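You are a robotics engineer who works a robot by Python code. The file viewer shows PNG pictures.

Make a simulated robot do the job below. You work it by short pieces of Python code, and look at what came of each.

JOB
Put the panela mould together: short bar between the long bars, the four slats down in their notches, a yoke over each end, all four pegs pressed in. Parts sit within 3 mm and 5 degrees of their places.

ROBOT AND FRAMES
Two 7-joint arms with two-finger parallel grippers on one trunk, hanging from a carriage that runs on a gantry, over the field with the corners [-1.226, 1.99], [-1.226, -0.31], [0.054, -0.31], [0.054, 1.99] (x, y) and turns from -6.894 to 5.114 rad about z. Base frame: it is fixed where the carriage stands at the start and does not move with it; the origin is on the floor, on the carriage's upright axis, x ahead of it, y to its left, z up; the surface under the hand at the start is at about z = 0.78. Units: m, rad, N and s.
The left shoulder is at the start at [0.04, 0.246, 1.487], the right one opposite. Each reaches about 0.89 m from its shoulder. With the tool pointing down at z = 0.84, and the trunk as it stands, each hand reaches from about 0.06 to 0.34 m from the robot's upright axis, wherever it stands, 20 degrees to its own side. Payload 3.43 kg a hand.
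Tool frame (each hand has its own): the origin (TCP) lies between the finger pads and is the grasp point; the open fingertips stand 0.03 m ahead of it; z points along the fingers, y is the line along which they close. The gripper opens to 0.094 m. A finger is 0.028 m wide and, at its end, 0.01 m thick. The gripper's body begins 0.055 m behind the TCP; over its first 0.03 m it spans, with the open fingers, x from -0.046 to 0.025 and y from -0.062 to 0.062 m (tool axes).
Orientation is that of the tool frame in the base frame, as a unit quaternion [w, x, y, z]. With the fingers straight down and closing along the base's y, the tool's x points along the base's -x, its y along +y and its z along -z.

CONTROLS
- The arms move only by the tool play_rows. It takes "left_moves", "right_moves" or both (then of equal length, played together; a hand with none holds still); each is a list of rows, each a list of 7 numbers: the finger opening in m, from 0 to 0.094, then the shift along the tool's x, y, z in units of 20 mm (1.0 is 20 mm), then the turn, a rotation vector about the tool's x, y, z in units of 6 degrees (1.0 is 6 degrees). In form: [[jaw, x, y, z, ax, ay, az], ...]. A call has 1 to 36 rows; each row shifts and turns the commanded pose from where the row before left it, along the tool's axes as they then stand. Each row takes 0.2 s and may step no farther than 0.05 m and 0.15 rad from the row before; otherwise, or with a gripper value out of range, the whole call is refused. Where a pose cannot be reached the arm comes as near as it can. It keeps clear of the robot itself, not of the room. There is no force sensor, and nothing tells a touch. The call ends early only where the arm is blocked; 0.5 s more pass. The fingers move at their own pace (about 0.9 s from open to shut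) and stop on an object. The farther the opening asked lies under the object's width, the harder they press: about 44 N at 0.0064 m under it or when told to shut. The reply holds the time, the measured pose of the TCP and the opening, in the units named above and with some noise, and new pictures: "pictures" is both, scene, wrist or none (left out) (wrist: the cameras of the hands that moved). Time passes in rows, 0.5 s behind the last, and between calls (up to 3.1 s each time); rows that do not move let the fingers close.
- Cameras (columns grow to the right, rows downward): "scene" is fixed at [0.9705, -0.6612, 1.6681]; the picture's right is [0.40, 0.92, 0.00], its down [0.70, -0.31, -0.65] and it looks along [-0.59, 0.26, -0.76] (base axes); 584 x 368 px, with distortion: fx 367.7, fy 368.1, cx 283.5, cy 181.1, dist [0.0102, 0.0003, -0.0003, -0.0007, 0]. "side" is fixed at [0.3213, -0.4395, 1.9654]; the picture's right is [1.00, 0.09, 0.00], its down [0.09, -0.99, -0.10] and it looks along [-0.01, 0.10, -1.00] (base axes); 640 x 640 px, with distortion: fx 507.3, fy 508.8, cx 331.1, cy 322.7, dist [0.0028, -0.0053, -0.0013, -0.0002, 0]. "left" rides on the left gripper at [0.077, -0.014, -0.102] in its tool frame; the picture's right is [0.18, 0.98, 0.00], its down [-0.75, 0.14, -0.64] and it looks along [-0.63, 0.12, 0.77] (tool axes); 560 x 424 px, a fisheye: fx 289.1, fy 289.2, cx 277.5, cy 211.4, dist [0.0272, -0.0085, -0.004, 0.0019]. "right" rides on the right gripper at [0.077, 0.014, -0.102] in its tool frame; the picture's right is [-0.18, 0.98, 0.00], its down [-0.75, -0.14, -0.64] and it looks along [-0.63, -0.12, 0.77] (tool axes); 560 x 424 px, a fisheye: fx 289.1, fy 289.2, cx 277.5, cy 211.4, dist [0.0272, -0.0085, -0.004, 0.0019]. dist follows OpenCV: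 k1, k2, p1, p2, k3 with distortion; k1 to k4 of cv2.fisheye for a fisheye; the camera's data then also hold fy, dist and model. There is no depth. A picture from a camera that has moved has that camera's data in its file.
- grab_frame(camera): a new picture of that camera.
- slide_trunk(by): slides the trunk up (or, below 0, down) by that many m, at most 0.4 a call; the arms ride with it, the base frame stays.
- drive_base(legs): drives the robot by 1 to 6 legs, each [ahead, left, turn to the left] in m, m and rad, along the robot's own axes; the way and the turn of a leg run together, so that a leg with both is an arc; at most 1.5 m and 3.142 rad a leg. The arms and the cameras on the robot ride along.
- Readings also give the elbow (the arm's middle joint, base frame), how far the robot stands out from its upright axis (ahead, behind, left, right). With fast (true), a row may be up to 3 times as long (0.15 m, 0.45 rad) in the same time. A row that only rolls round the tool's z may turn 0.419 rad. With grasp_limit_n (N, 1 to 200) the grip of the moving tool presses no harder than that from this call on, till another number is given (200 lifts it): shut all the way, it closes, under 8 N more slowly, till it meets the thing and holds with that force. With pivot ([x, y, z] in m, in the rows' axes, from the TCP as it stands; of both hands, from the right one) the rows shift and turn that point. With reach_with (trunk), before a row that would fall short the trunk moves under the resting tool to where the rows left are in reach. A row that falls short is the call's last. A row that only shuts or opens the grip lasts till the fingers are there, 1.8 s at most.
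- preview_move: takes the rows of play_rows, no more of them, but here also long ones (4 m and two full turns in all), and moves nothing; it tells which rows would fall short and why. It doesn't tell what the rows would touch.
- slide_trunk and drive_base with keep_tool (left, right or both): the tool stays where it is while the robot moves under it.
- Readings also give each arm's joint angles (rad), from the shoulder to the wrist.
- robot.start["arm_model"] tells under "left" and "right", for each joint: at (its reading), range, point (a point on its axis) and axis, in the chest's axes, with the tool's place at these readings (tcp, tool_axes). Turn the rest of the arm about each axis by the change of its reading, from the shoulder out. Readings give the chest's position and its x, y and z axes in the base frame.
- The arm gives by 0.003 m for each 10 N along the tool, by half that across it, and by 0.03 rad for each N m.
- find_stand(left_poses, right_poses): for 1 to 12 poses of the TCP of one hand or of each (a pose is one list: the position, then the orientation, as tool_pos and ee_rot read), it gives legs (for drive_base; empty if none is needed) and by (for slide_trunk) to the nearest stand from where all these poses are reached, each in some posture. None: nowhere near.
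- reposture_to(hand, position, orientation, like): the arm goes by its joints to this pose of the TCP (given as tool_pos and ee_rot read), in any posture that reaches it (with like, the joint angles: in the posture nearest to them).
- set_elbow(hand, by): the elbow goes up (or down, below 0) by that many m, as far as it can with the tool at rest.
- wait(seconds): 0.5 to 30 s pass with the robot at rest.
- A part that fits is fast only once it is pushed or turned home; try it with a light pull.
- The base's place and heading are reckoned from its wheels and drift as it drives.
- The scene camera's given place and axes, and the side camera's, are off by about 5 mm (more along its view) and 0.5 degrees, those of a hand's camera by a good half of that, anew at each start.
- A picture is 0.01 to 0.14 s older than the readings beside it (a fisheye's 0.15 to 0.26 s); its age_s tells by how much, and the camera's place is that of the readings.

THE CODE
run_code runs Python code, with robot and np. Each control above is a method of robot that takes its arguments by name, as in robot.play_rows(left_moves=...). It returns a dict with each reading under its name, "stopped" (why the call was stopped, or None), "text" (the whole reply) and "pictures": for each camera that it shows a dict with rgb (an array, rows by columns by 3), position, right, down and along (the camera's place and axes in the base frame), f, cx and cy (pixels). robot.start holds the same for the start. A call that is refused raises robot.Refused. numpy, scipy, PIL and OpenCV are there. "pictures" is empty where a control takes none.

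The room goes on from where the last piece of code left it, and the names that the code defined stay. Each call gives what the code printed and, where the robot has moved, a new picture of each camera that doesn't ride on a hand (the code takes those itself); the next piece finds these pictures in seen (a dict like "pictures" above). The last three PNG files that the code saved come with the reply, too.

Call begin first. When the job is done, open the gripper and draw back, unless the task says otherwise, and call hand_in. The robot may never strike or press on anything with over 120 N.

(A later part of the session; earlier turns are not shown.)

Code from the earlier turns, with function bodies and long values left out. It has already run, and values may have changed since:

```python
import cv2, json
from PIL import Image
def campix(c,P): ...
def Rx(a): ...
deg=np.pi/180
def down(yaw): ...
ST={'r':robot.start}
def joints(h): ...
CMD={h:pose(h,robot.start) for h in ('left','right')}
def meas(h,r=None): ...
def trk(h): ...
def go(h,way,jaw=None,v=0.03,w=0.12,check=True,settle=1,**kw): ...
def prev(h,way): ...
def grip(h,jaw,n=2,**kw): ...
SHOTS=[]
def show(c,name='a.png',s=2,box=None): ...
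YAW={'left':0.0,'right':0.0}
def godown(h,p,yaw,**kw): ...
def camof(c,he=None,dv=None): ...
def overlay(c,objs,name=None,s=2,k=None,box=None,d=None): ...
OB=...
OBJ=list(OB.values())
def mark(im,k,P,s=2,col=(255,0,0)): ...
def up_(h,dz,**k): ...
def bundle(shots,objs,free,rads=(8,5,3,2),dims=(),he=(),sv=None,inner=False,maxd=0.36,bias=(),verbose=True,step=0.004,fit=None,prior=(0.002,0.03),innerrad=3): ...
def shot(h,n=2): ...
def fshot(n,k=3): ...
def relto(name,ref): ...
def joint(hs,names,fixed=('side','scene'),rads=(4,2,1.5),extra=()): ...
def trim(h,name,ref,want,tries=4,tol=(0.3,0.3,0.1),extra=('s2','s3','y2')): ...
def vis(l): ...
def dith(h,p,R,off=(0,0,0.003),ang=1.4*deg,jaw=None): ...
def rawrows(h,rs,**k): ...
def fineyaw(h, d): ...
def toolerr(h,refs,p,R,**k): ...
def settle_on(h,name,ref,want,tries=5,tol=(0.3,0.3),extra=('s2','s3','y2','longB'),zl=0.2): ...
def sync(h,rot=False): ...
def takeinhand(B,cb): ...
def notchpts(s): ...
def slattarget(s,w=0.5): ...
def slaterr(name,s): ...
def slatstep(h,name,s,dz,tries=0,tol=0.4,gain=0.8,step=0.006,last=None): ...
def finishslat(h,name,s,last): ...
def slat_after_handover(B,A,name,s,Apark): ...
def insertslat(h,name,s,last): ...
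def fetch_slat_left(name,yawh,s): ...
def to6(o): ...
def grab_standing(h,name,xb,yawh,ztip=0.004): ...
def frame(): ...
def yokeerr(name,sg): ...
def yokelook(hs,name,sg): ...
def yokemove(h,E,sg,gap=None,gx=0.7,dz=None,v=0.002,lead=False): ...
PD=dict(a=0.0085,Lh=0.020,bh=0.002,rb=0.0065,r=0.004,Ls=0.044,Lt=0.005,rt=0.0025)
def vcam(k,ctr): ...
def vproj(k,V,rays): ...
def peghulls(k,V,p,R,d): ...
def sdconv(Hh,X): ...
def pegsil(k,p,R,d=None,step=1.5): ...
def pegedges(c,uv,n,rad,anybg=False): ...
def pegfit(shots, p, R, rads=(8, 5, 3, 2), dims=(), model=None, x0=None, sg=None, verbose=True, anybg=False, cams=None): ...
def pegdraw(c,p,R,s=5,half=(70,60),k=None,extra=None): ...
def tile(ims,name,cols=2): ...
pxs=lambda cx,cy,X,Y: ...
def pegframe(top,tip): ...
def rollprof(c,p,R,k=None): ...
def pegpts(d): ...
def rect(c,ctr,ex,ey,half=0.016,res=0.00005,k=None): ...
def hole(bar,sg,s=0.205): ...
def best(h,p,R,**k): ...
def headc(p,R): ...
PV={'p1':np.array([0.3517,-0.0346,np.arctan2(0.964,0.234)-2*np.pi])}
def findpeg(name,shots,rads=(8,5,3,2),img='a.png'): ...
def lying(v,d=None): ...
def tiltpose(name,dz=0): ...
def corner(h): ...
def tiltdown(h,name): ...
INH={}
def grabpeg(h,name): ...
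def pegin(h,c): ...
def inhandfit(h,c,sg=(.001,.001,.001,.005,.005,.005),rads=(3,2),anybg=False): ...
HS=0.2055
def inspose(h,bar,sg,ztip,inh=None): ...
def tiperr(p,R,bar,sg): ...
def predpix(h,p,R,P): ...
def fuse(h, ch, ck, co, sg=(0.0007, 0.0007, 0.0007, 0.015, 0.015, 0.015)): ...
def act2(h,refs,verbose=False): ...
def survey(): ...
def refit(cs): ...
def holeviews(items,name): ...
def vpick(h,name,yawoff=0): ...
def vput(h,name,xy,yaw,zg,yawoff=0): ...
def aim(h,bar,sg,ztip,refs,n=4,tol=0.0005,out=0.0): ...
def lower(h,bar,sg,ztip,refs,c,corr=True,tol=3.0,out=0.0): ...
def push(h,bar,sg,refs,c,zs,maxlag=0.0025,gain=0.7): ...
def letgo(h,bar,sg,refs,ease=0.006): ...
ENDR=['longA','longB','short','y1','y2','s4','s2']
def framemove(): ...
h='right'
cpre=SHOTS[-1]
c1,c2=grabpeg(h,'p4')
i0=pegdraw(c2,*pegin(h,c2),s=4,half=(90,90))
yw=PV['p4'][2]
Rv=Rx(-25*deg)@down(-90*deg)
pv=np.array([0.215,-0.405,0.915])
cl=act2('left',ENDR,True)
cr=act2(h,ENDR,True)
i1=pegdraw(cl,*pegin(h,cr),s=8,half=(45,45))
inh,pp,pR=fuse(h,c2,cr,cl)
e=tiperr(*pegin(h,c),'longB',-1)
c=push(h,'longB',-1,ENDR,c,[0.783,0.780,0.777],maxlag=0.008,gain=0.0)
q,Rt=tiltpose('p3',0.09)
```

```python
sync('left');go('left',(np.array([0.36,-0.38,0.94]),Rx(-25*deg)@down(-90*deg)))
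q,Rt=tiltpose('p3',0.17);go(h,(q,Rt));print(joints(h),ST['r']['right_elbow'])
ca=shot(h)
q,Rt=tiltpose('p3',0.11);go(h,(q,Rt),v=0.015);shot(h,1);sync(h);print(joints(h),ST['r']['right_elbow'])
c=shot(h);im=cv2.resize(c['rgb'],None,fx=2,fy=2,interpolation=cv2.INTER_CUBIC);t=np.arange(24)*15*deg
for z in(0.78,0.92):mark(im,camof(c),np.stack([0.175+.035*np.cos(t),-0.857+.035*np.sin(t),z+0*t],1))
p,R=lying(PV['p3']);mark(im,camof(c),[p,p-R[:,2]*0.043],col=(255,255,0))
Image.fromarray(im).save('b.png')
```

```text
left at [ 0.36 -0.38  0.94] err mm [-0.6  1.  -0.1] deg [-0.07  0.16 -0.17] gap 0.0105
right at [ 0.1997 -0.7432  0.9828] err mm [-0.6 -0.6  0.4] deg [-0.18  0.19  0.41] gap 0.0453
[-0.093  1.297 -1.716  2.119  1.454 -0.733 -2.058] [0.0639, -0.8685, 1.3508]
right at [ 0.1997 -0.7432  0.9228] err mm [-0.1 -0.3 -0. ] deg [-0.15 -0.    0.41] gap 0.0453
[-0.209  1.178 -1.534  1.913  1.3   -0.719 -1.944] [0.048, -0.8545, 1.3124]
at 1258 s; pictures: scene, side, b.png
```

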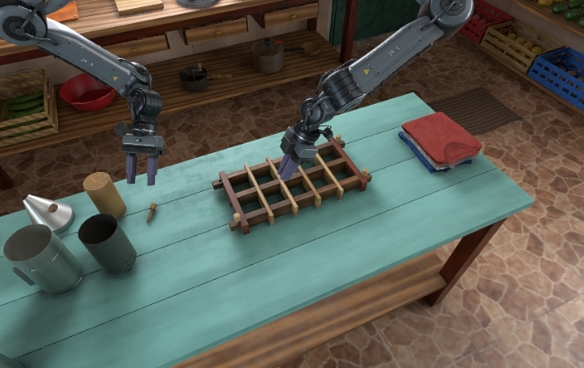

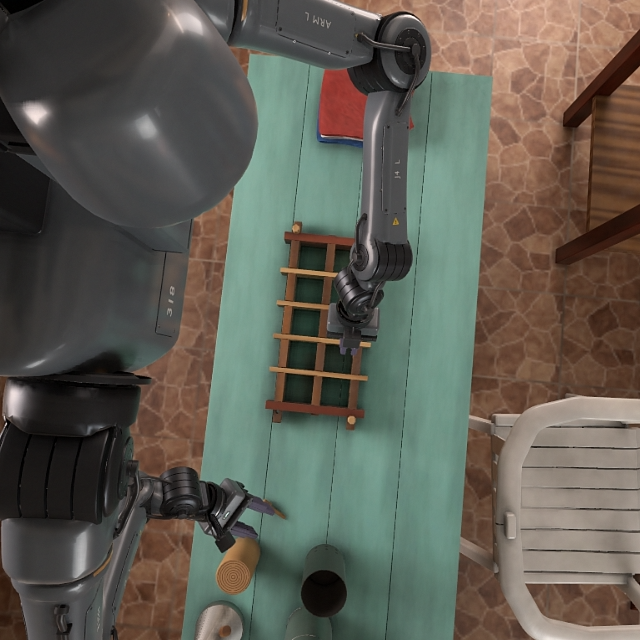

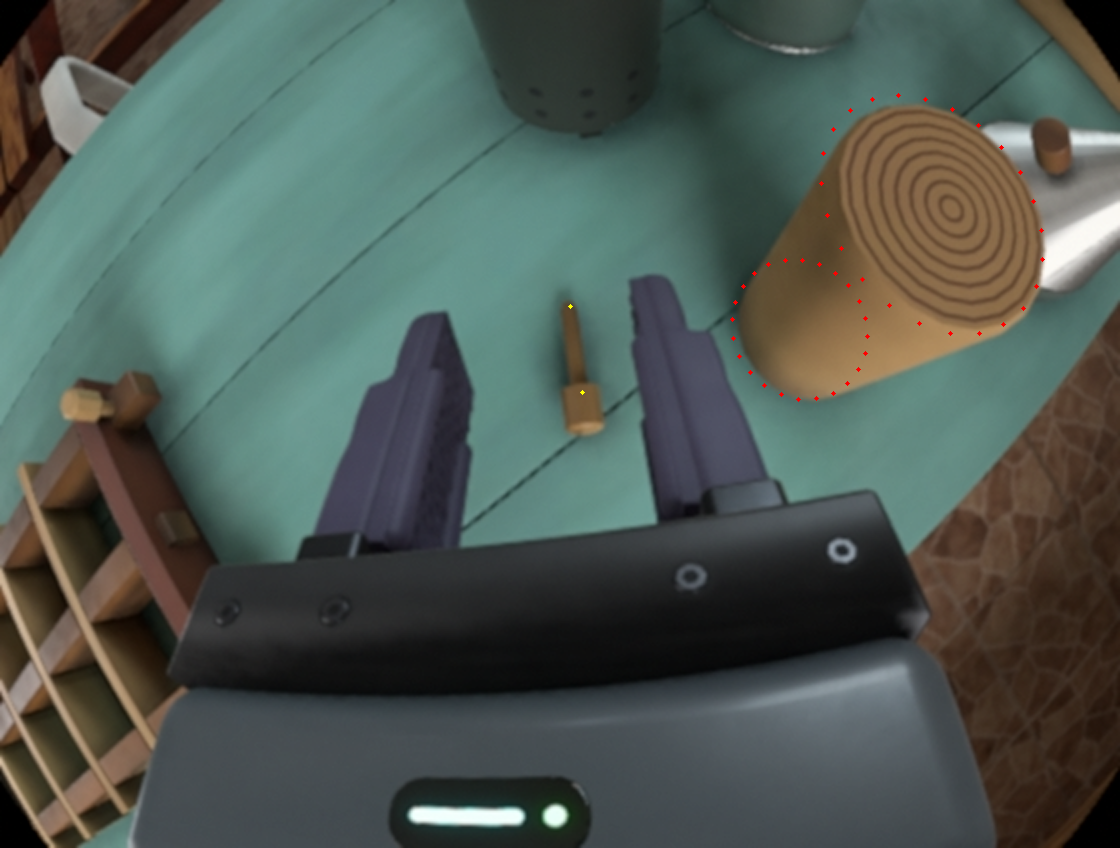

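```python
p,R=findpeg('p3',[c],img=None)
q,Rt=tiltpose('p3',0.05);go(h,(q,Rt),v=0.015);shot(h,1);sync(h);print(joints(h),corner(h))
c=shot(h);p,R=findpeg('p3',[c],img=None);show(c,'b.png')
p,R=tiltdown(h,'p3');cpre=SHOTS[-1]
```

```text
p3 moved [ 1.83 -0.18  0.05] now [ 0.2192 -0.7542] 148.7
right at [ 0.2015 -0.7434  0.8628] err mm [-0.1 -1.3  0.4] deg [-0.19 -0.06  0.38] gap 0.0453
[-0.192  1.056 -1.508  1.682  1.171 -0.693 -1.808] 0.05208641522586255
p3 moved [-0.13 -0.81  0.05] now [ 0.2191 -0.755 ] 148.7
right at [ 0.2014 -0.7442  0.8328] err mm [ 0.6 -0.5 -0.7] deg [-0.2 -0.   0.3] gap 0.0453
p3 moved [-0.11  0.29  0.11] now [ 0.219  -0.7547] 148.9
  corner 20.7 head in tool [-22.2  -0.3  37.1] axis [-0.614  0.002 -0.789]
right guarded to [ 0.2012 -0.744   0.8188] err [ 0.27  1.7  -0.01 -0.09  0.1   0.22]
p3 moved [ 0.1  -0.34  0.22] now [ 0.2191 -0.755 ] 149.1
  corner 7.6 head in tool [-11.9   1.1  28.8] axis [-0.614  0.004 -0.789]
right guarded to [ 0.2013 -0.7444  0.8128] err [-0.25  1.41  0.3  -0.16  0.14  0.04]
p3 moved [-0.11  0.59  0.17] now [ 0.219  -0.7545] 149.2
  corner 1.9 head in tool [-8.   0.3 24.6] axis [-0.614  0.003 -0.789]
at 1265 s; pictures: scene, side, b.png, a.png
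```

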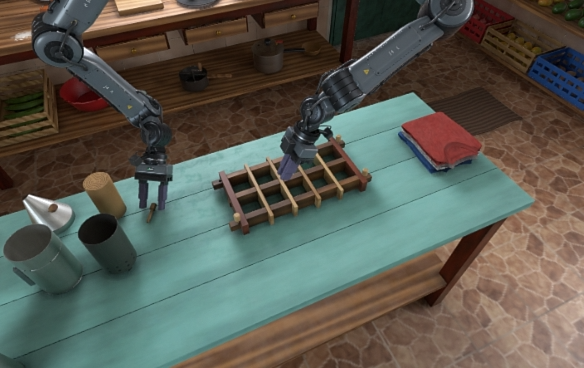

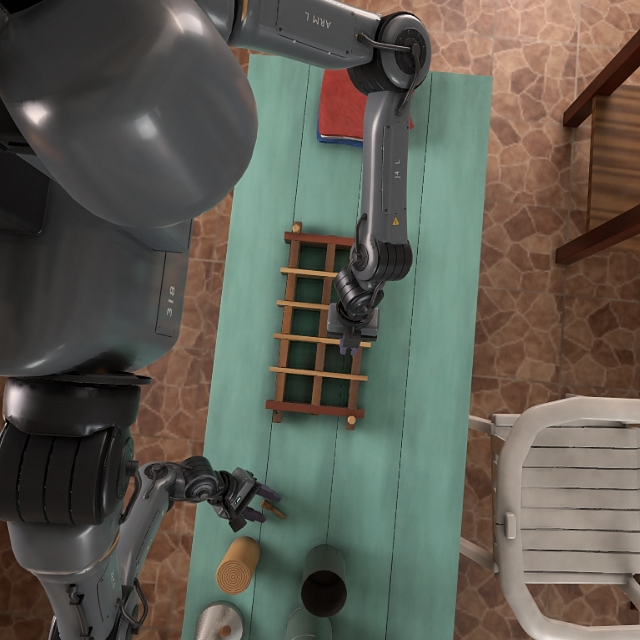

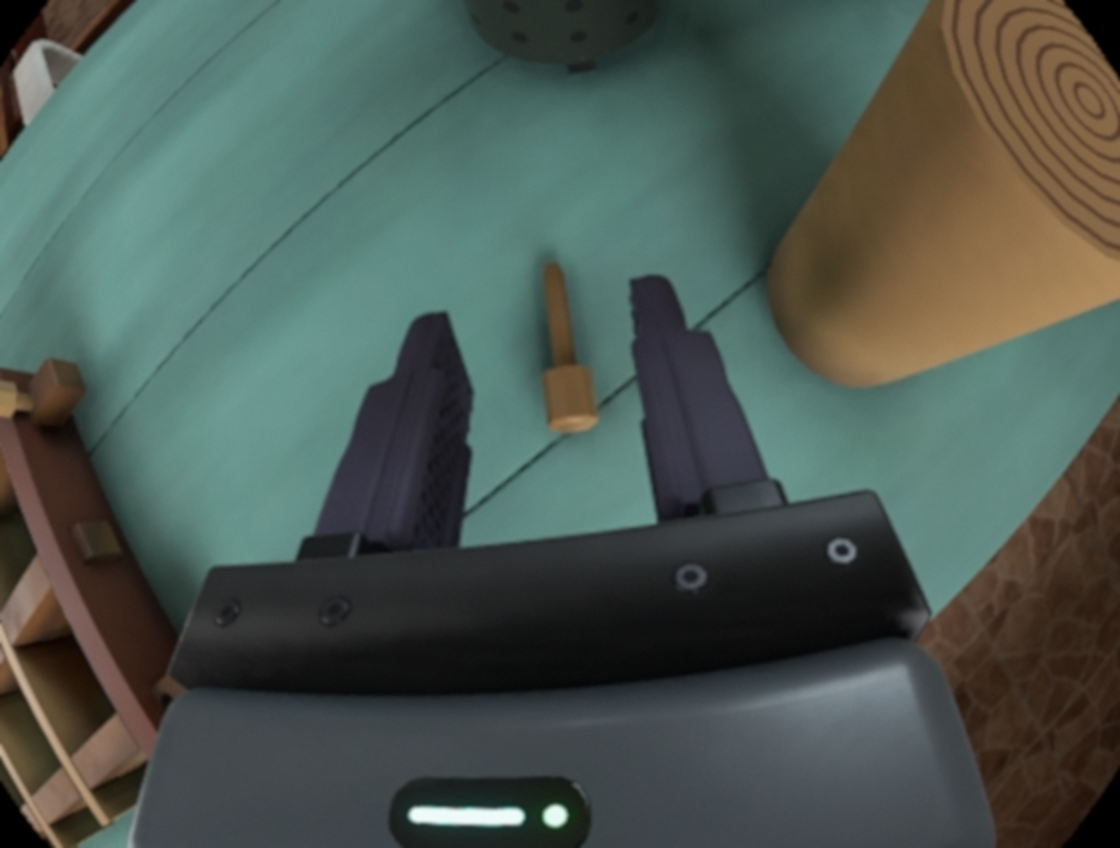

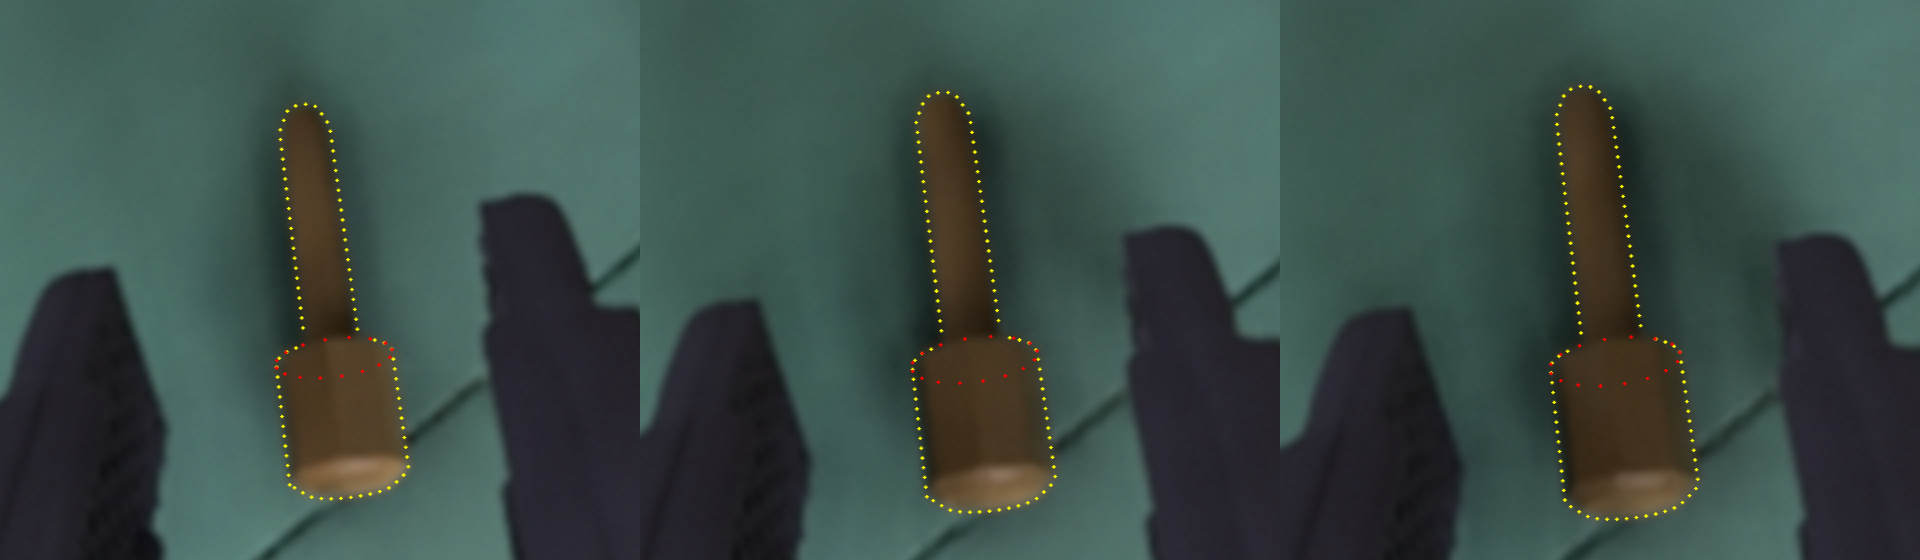

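```python
c1,c2=grabpeg(h,'p3')
INH[h]=inhandfit(h,cpre,sg=(.001,.001,.001,.01,.003,.01))
INH[h]=inhandfit(h,c2,sg=(.0004,.001,.0004,.02,.008,.02));print(INH[h])
i0=pegdraw(c2,*pegin(h,c2),s=4,half=(90,90))
q,Rt=inspose(h,'longA',-1,0.845);print(q)
yw=PV['p3'][2];sync(h)
go(h,[(np.array([0.24,-0.70,0.92]),CMD[h][1]),(np.array([0.26,-0.65,0.97]),down(yw))]);YAW[h]=yw
godown(h,[0.23,-0.59,0.96],90*deg)
go(h,[(q+[0,0,0.02],Rt),(q,Rt)],v=0.02);shot(h,1);sync(h);print(joints(h))
Rv=Rx(-28*deg)@down(-90*deg);pv=np.array([0.385,-0.405,0.92]);print(predpix('left',pv,Rv,[[0.216,-0.541,0.845],[0.216,-0.541,0.89]]))
sync('left');go('left',(pv,Rv))
cl=act2('left',ENDR,True);cr=act2(h,ENDR,True);print(np.round(cl['dv']*1000,2),np.round(cr['dv']*1000,2));tiperr(*pegin(h,cr),'longA',-1)
i1=pegdraw(cl,*pegin(h,cr),s=8,half=(45,45))
inh,pp,pR=fuse(h,c2,cr,cl);tiperr(pp,pR,'longA',-1)
tile([i0,i1,pegdraw(cr,pp,pR,s=4,half=(90,90)),pegdraw(cl,pp,pR,s=8,half=(45,45))],'a.png');overlay(cr,OBJ,'b.png')
```

```text
right at [ 0.2009 -0.7434  0.8132] err mm [ 0.4 -0.8 -0. ] deg [-0.15  0.11  0.09] gap 0.017
right at [ 0.2009 -0.7434  0.8132] err mm [ 0.4 -0.8 -0. ] deg [-0.15  0.11  0.09] gap 0.0167
right at [ 0.2014 -0.7441  0.8632] err mm [-1.  -0.3  0.7] deg [-0.13  0.17  0.11] gap 0.0164
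  in hand change mm [ 0.04  0.   -0.06] deg [ 0.04 -0.04  0.06]
  in hand change mm [-0.13 -0.45  0.26] deg [-0.04 -0.19 -0.18]
(array([-0.0022, -0.0002,  0.0323]), array([[-0.7916,  0.0041, -0.611 ],
       [ 0.0019,  1.    ,  0.0042],
       [ 0.6111,  0.0021, -0.7916]]))
[ 0.2165 -0.563   0.9124]
right at [ 0.26 -0.65  0.97] err mm [ 0.6  0.8 -0.6] deg [-0.22 -0.17  0.23] gap 0.0164
right at [ 0.23 -0.59  0.96] err mm [-0.1  1.  -0.2] deg [-0.26 -0.22  0.49] gap 0.0164
right at [ 0.2165 -0.563   0.9124] err mm [-0.9  1.9 -0.4] deg [-0.29 -0.17  0.33] gap 0.0164
[-0.086  1.25  -1.011  1.937 -0.466  0.005  0.136]
[[ 99.6074 164.6453]
 [ 85.4988 204.3087]]
left at [ 0.385 -0.405  0.92 ] err mm [-0.5  0.1  0.3] deg [ 0.03  0.11 -0.23] gap 0.0105
  n 1213 med 0.179 in.5 0.87
  n 1025 med 0.214 in.5 0.77
[ 0.01 -0.47  0.47  2.02 -1.85 -1.28] [ 0.11 -0.49 -0.04  3.39 -1.48 -0.53]
  tip err x -0.84 out -1.67  z 0.8435 | lean x -0.18 out -0.10 deg
  in hand change mm [ 0.18  0.04 -0.28] deg [-0.01 -0.02 -0.08]
  tip err x -0.84 out -1.38  z 0.8436 | lean x -0.22 out -0.08 deg
at 1280 s; pictures: scene, side, a.png, b.png
```

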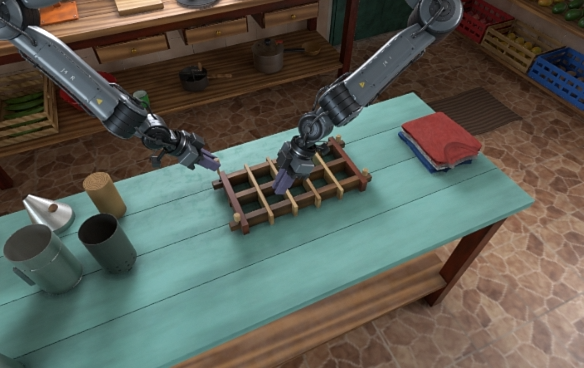

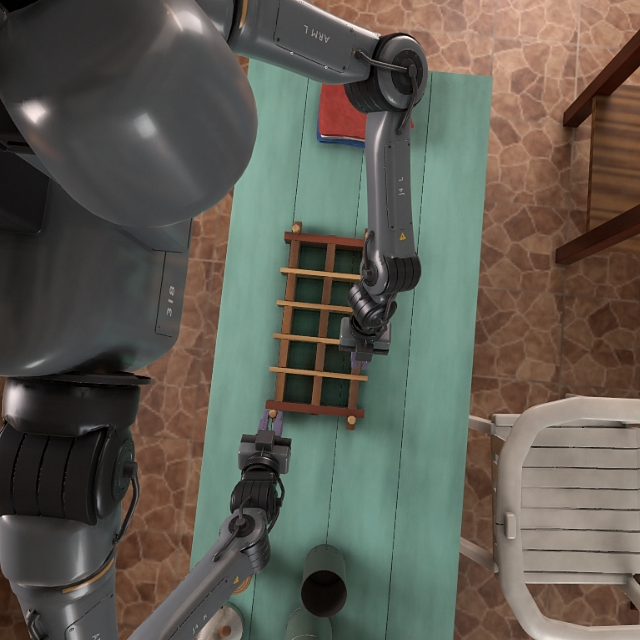

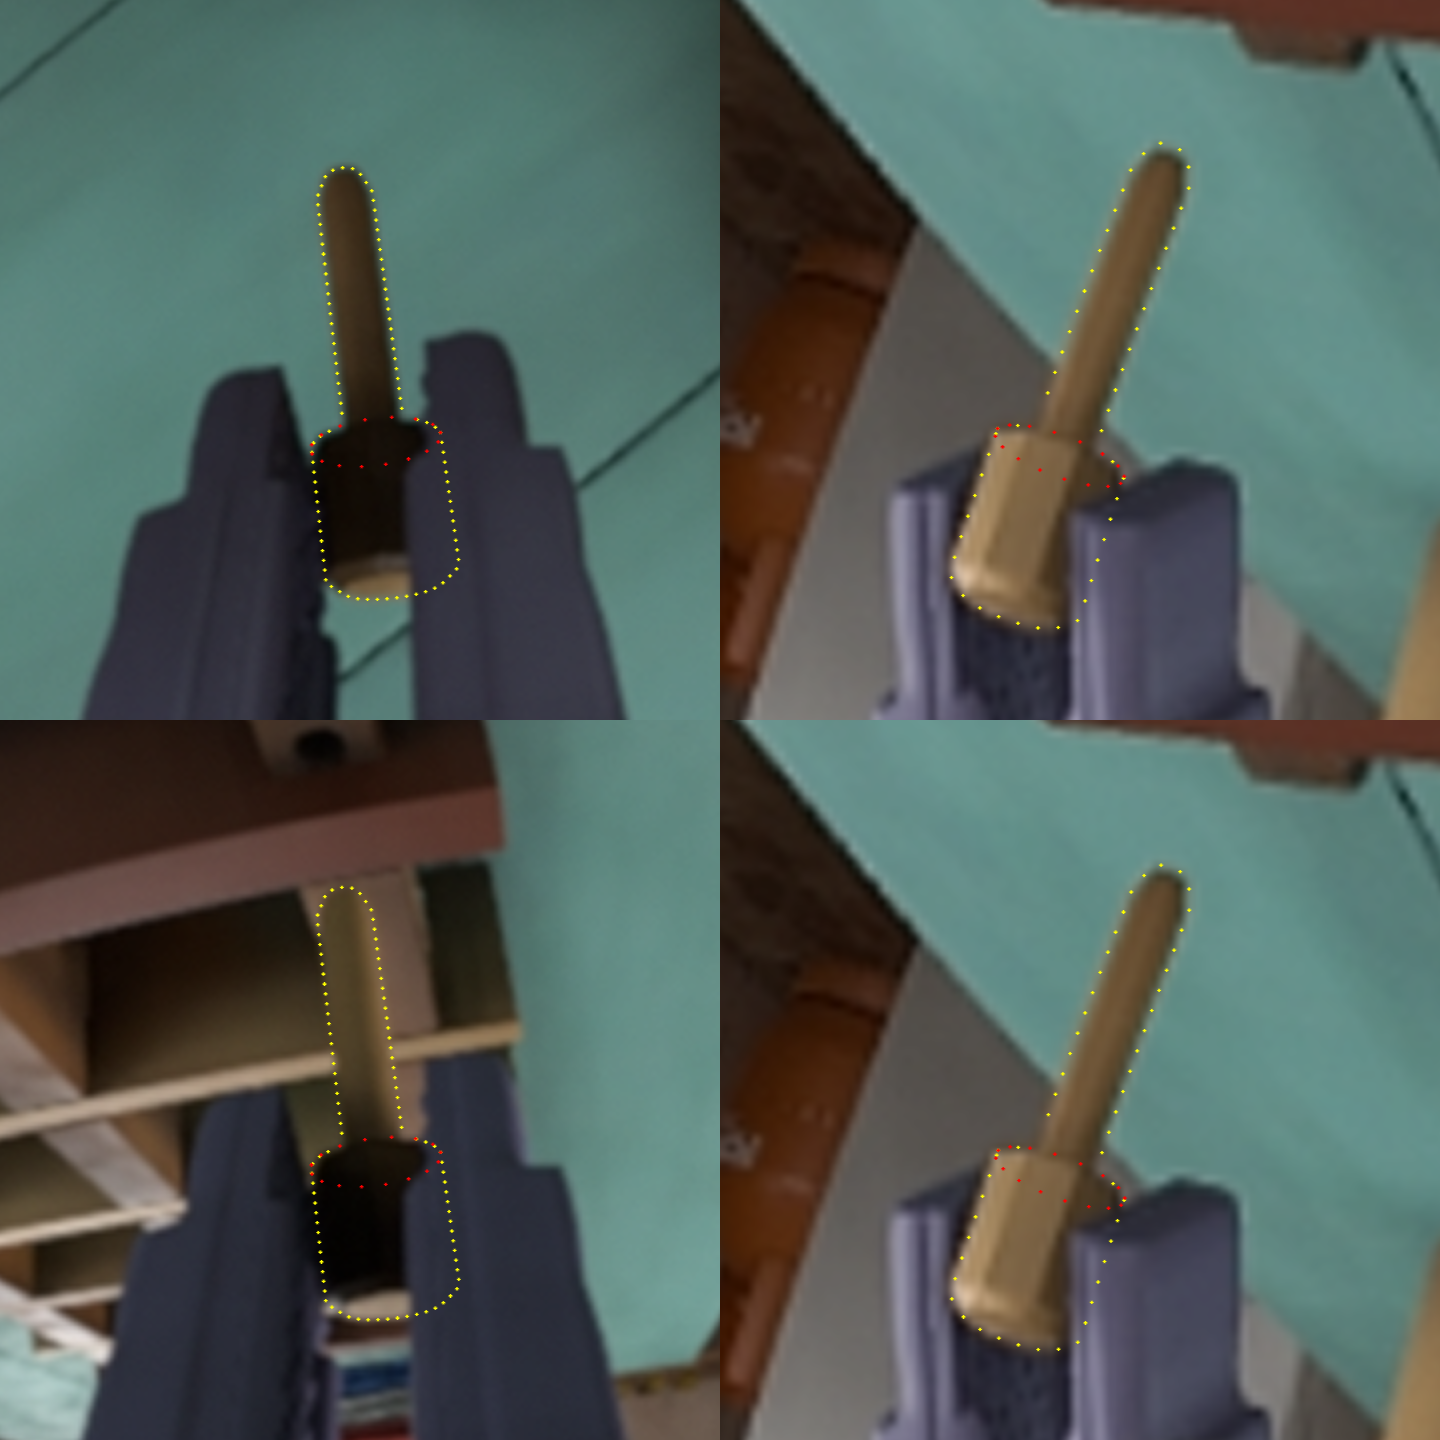

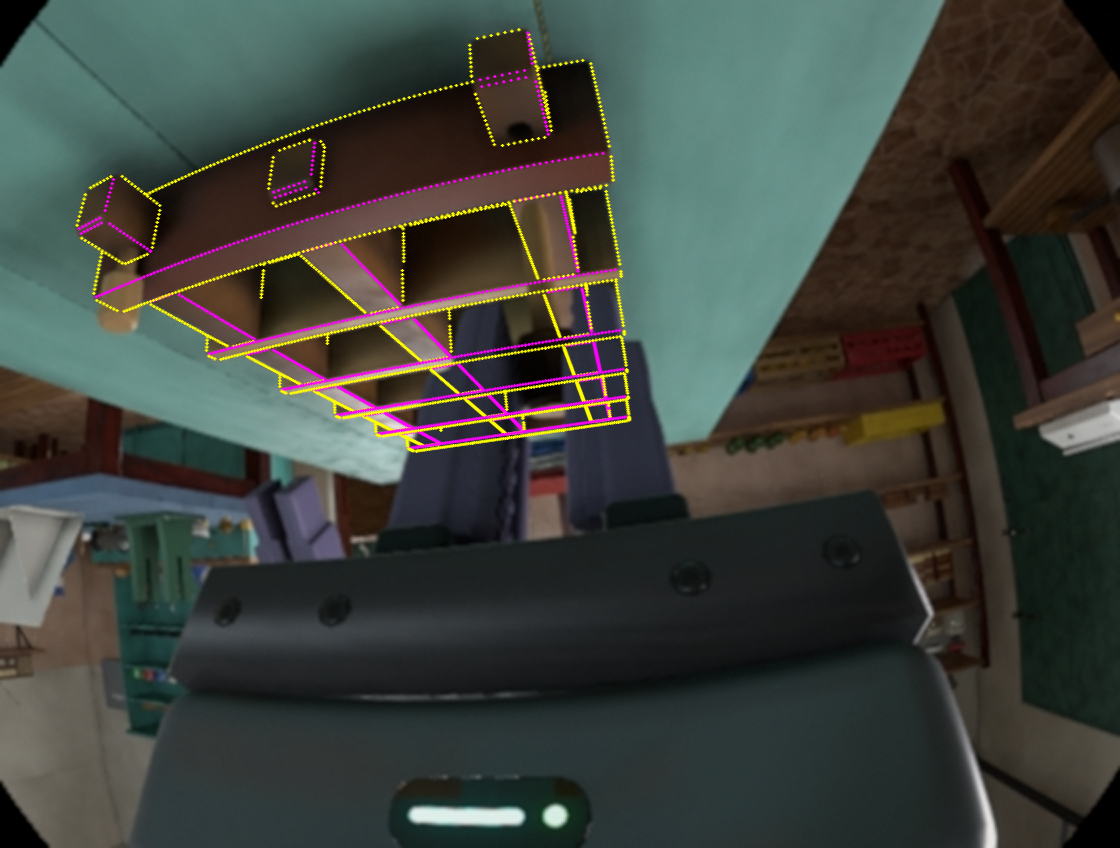

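```python
INH[h]=inh
old={k:OB[k]['v'].copy() for k in OB}
bundle([cl,cr],OBJ,[OB[k] for k in('longA','y1')],fit=[OB[k] for k in ENDR],rads=(3,2,1.5),sv=(0.001,0.004),inner=True,step=0.002,prior=(0.0007,0.003))
print({k:np.round((OB[k]['v']-old[k])*1000,2) for k in('longA','y1')});yokeerr('y1',-1)
c,e=aim(h,'longA',-1,0.829,ENDR,out=0.0002)
assert np.linalg.norm(e)<0.0009
c=lower(h,'longA',-1,0.8172,ENDR,c,out=0.0002);tile([pegdraw(c,*pegin(h,c),s=6,half=(70,80),extra=hole('longA',-1,HS)[0])],'b.png',cols=1)
```

```text
n 2212 med 0.18 in.5 0.84
{'longA': array([-0.24,  0.22,  0.1 ]), 'y1': array([0.13, 0.03, 0.3 ])}
  yoke dx [-0.2  -0.32  0.65] gap [0.28 0.08 0.12] dz [0. 0. 0.] yaw 0.19 roll 0.0 frame [ 300.  -335.9] -0.21
  tip err x -0.67 out -1.30  z 0.8435 | lean x -0.24 out -0.09 deg
right guarded to [ 0.2159 -0.5626  0.8973] err [ 0.98 -0.99 -0.89 -0.34 -0.11  0.45]
  tip err x 0.56 out 1.30  z 0.8295 | lean x -0.23 out -0.14 deg
  tip err x -0.58 out 0.70  z 0.8289 | lean x -0.25 out -0.15 deg
  tip err x 0.22 out 0.37  z 0.8294 | lean x -0.23 out -0.11 deg
right guarded to [ 0.2169 -0.5622  0.885 ] err [-1.37  0.08 -0.82 -0.31 -0.12  0.45]
  tip err x -0.76 out -0.26  z 0.8168 | lean x -0.27 out -0.12 deg
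at 1285 s; pictures: scene, side, b.png
```

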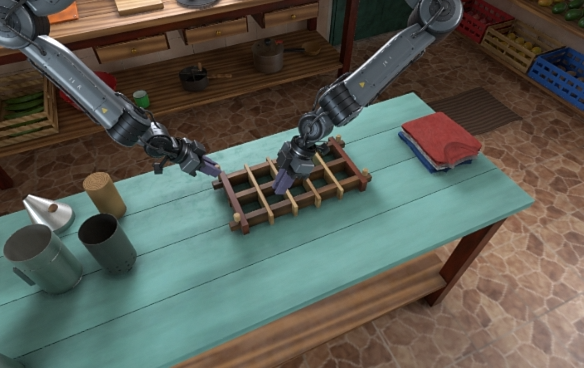

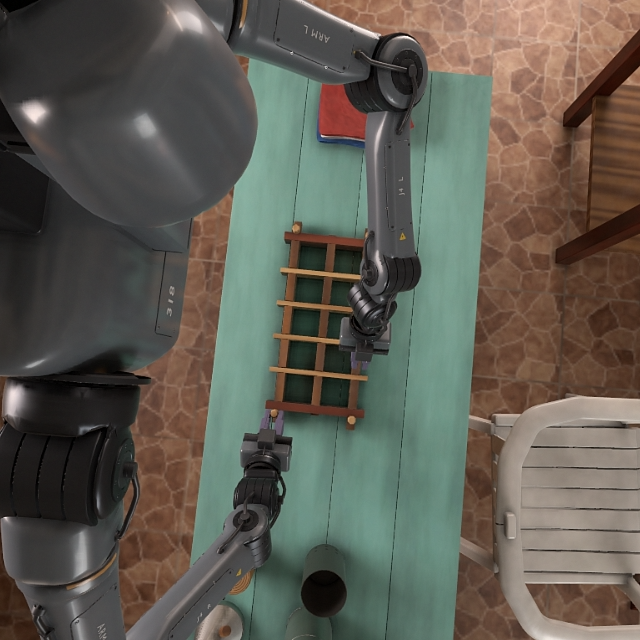

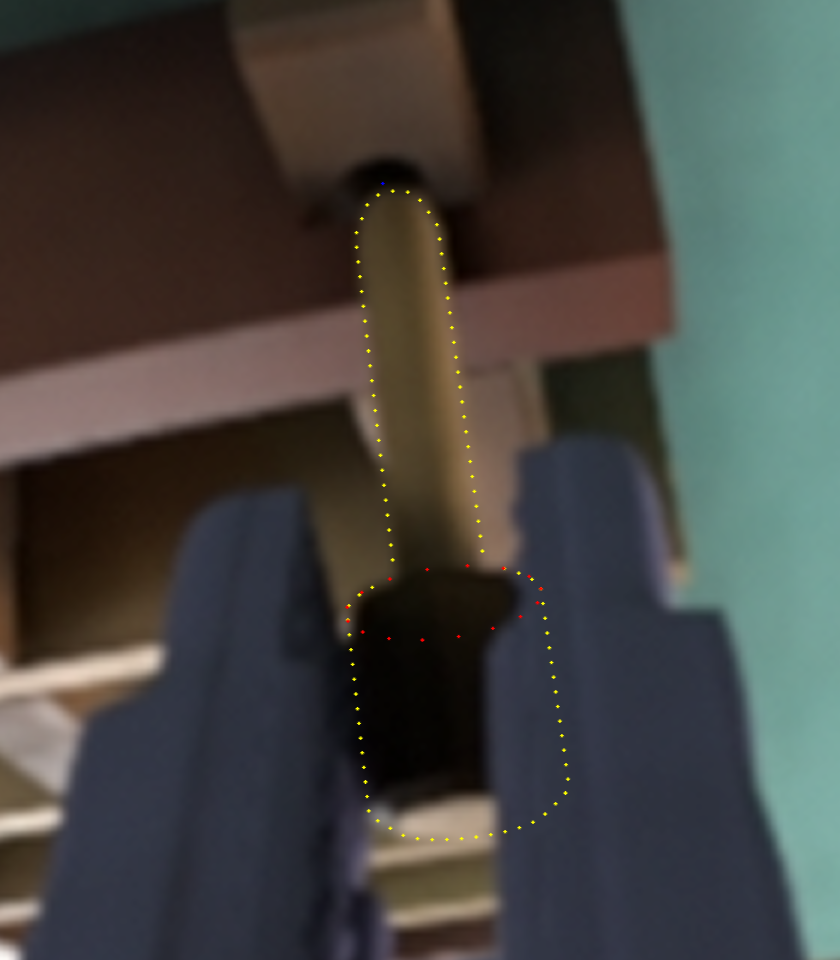

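```python
sync(h)
c=push(h,'longA',-1,ENDR,c,[0.8115,0.804,0.795,0.7865],gain=0.9)
p,R=pegin(h,c)
if (p-R[:,2]*PD['Ls'])[2]<0.789:
    c=push(h,'longA',-1,ENDR,c,[0.783,0.780,0.777],maxlag=0.008,gain=0.0)
    up_(h,0.006,v=0.0035,settle=0);c=act2(h,ENDR);tiperr(*pegin(h,c),'longA',-1)
```

```text
aim 0.8115 lag -0.2 trk [ 0.9  0.  -0.6 -0.4 -0.2  0.4]  tip err x 0.43 out 0.16  z 0.8113 | lean x -0.29 out -0.15 deg
aim 0.8040 lag 0.5 trk [ 0.7  1.   0.4 -0.3 -0.2  0.4]  tip err x -0.26 out -0.45  z 0.8045 | lean x -0.27 out -0.10 deg
aim 0.7950 lag 0.2 trk [ 1.4  0.4  0.3 -0.3 -0.2  0.4]  tip err x 0.59 out 0.07  z 0.7952 | lean x -0.28 out -0.08 deg
aim 0.7865 lag 0.4 trk [ 2.2  0.2  0.5 -0.3 -0.3  0.3]  tip err x 0.36 out 0.06  z 0.7869 | lean x -0.24 out -0.02 deg
aim 0.7830 lag 0.3 trk [ 1.4  0.8 -0.   0.  -0.2  0.4]  tip err x 0.23 out -0.25  z 0.7833 | lean x -0.27 out 0.27 deg
aim 0.7800 lag 3.3 trk [ 1.6  0.7  3.1  0.3 -0.1  0.5]  tip err x 0.24 out -0.41  z 0.7833 | lean x -0.19 out 0.51 deg
right at [ 0.2155 -0.5628  0.8443] err mm [1.6 0.1 6.4] deg [ 0.52 -0.07  0.58] gap 0.0164
aim 0.7770 lag 6.3 trk [ 1.6  0.5  6.4  0.5 -0.1  0.6]  tip err x 0.32 out -0.57  z 0.7833 | lean x -0.17 out 0.83 deg
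right at [ 0.2155 -0.5628  0.8503] err mm [1.8 1.2 0.4] deg [ 0.15 -0.18  0.46] gap 0.0164
  tip err x 0.34 out -0.68  z 0.7838 | lean x -0.26 out 0.38 deg
at 1296 s; pictures: scene, side, a.png
```

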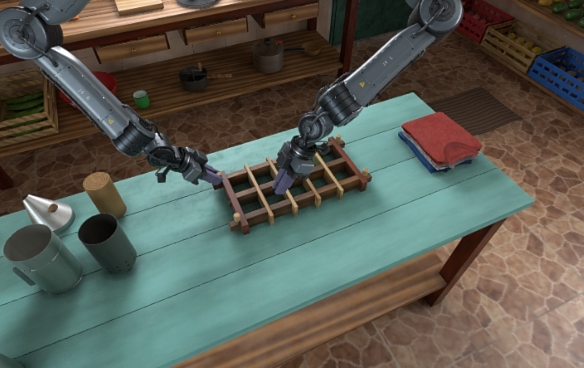

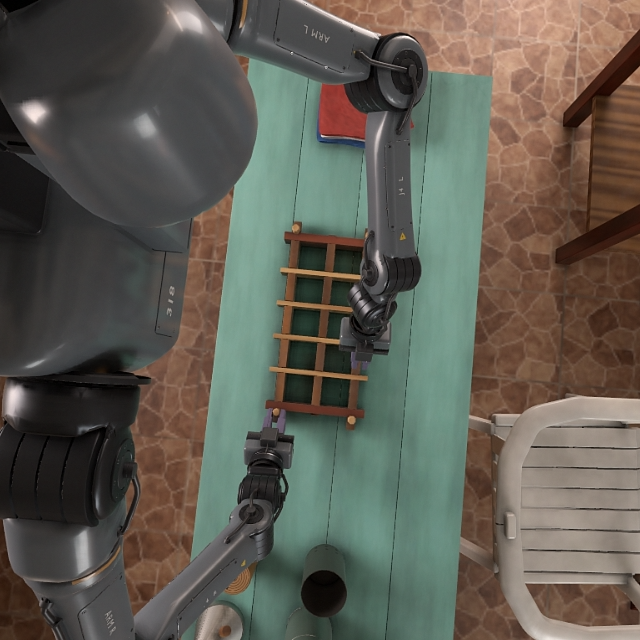

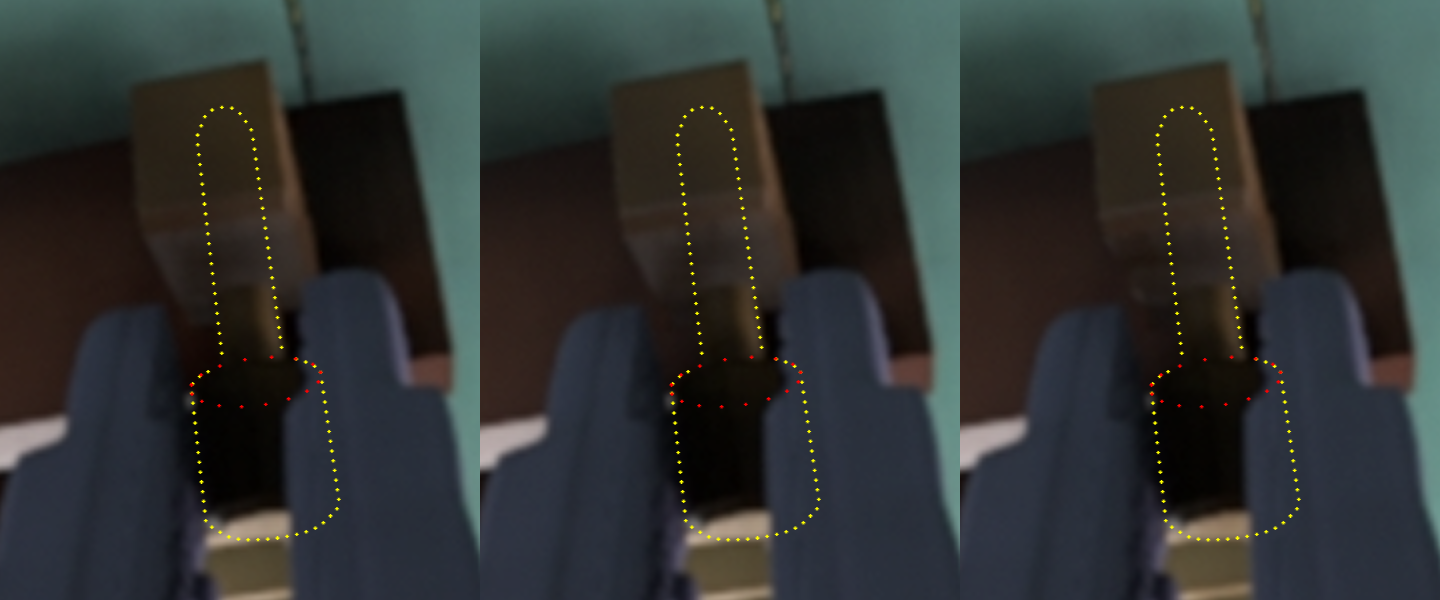

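```python
def pulltest(h,bar,sg,d=0.0035):
    a=shot(h);p0=meas(h)[0]
    up_(h,d,v=0.0035,settle=0,quiet=True);b=shot(h);p1=meas(h)[0];e=trk(h)
    up_(h,-d-0.001,v=0.0035,settle=0,quiet=True);cc=shot(h);p2=meas(h)[0]
    # shift of the tenon in the hand's picture
    a['cmd']=a['meas'];k=camof(a);q,ex,ey=hole(bar,sg,0.226);u=np.round(campix(k,q)[0]).astype(int)
    def sh(x):
        T=a['img'][u[1]-20:u[1]+20,u[0]-28:u[0]+28].mean(2).astype(np.float32);I=x['img'][u[1]-32:u[1]+32,u[0]-40:u[0]+40].mean(2).astype(np.float32)
        M=cv2.matchTemplate(cv2.resize(I,None,fx=5,fy=5,interpolation=cv2.INTER_CUBIC),cv2.resize(T,None,fx=5,fy=5,interpolation=cv2.INTER_CUBIC),cv2.TM_CCOEFF_NORMED);return np.array(cv2.minMaxLoc(M)[3])/5-12
    free=campix(k,q-(p1-p0))[0]-campix(k,q)[0]
    print('hand rose mm',np.round((p1-p0)*1000,1),'lag',np.round(e[:3],1),'| tenon moved in picture px',sh(b),'if loose',np.round(free,1),'| after',sh(cc),np.round((p2-p0)*1000,1))
    tile([cv2.resize(x['rgb'][u[1]-45:u[1]+95,u[0]-55:u[0]+55],None,fx=5,fy=5,interpolation=cv2.INTER_CUBIC) for x in(a,b,cc)],'b.png',cols=3)
pulltest(h,'longA',-1)
```

```text
hand rose mm [-0.1  0.4  2.3] lag [ 1.7  1.  -1. ] | tenon moved in picture px [0.  0.4] if loose [-0.8 -4.3] | after [0. 0.] [-0.  -1.1  0.3]
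at 1298 s; pictures: scene, side, b.png
```

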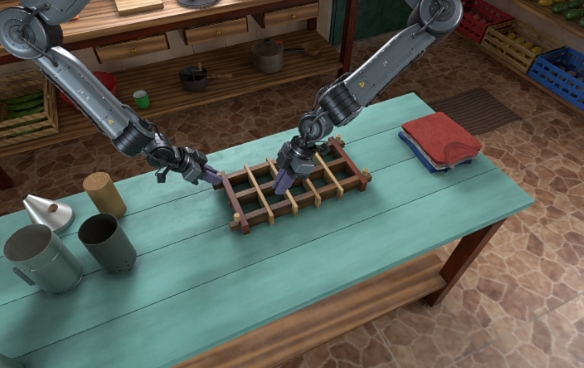

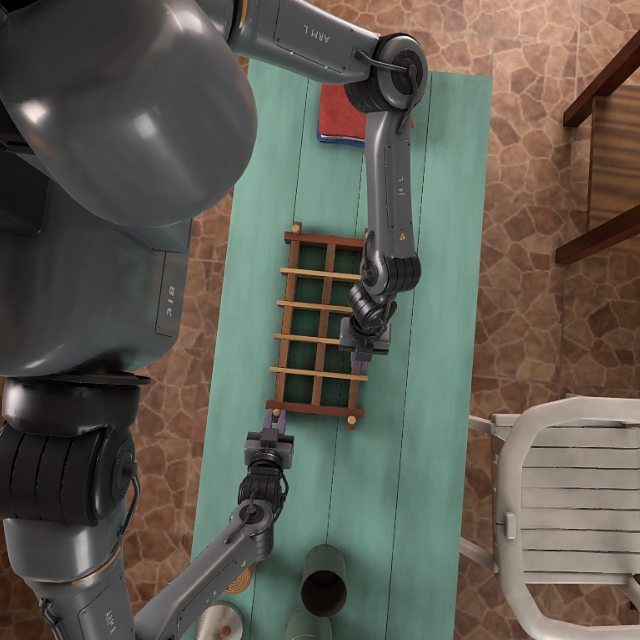

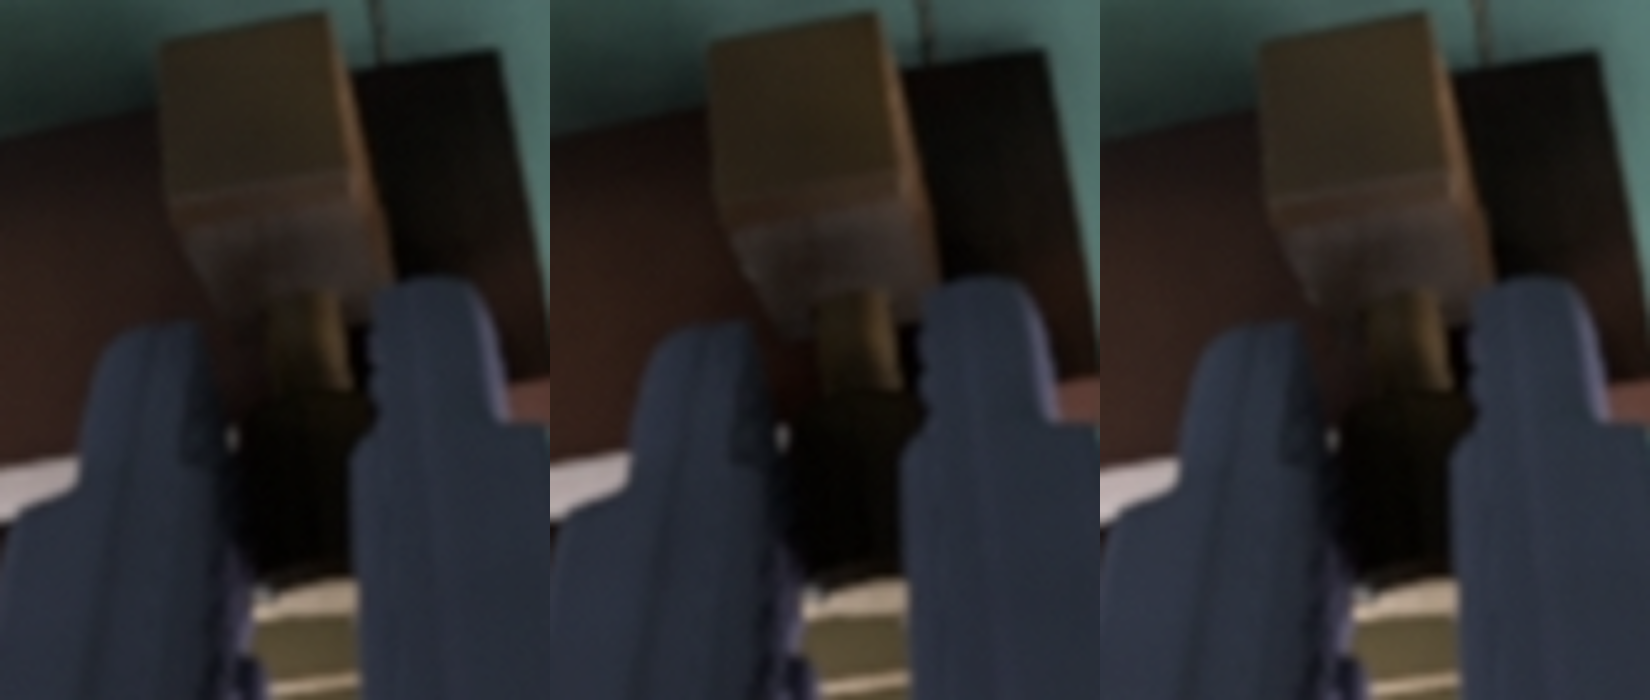

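```python
c=act2(h,ENDR);tiperr(*pegin(h,c),'longA',-1);print(trk(h))
for d in(-0.004,-0.004,-0.0025):
    up_(h,d,v=0.0035,settle=0,quiet=True);c=act2(h,ENDR);tiperr(*pegin(h,c),'longA',-1)
i1=pegdraw(c,*pegin(h,c),s=6,half=(60,75))
letgo(h,'longA',-1,ENDR,ease=0.0105)
tile([i1],'a.png',cols=1)
```

```text
tip err x 0.29 out 0.07  z 0.7840 | lean x -0.23 out 0.41 deg
[ 1.7594 -0.4444  1.5588  0.1128 -0.2314  0.6046]
right at [ 0.2155 -0.5628  0.8453] err mm [ 2.3 -1.2  5.7] deg [ 0.48 -0.12  0.57] gap 0.0164
  tip err x 0.30 out -0.09  z 0.7839 | lean x -0.12 out 0.77 deg
right at [ 0.2155 -0.5628  0.8413] err mm [ 2.6 -0.8  9.4] deg [ 1.01 -0.19  0.6 ] gap 0.0164
  tip err x 0.46 out -0.68  z 0.7837 | lean x -0.17 out 1.27 deg
right at [ 0.2155 -0.5628  0.8388] err mm [ 2.5 -0.7 11.3] deg [ 1.5  -0.03  0.58] gap 0.0165
  tip err x 0.46 out -1.36  z 0.7830 | lean x -0.05 out 1.85 deg
right at [ 0.2155 -0.5628  0.8493] err mm [ 2.6 -0.8  1.2] deg [ 0.39 -0.14  0.11] gap 0.0165
  tip err x 0.27 out -0.42  z 0.7832 | lean x -0.08 out 0.70 deg
right at [ 0.2155 -0.5628  0.8493] err mm [ 2.5 -1.5  0.6] deg [-0.18  0.01  0.15] gap 0.0246
right at [ 0.2155 -0.5628  0.8493] err mm [ 3.8 -0.1  1.1] deg [-0.13 -0.05  0.11] gap 0.0402
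right at [ 0.2194 -0.5934  0.89  ] err mm [-0.8  0.7 -0.7] deg [-0.17  0.01  0.14] gap 0.0402
at 1309 s; pictures: scene, side, c.png, a.png
```

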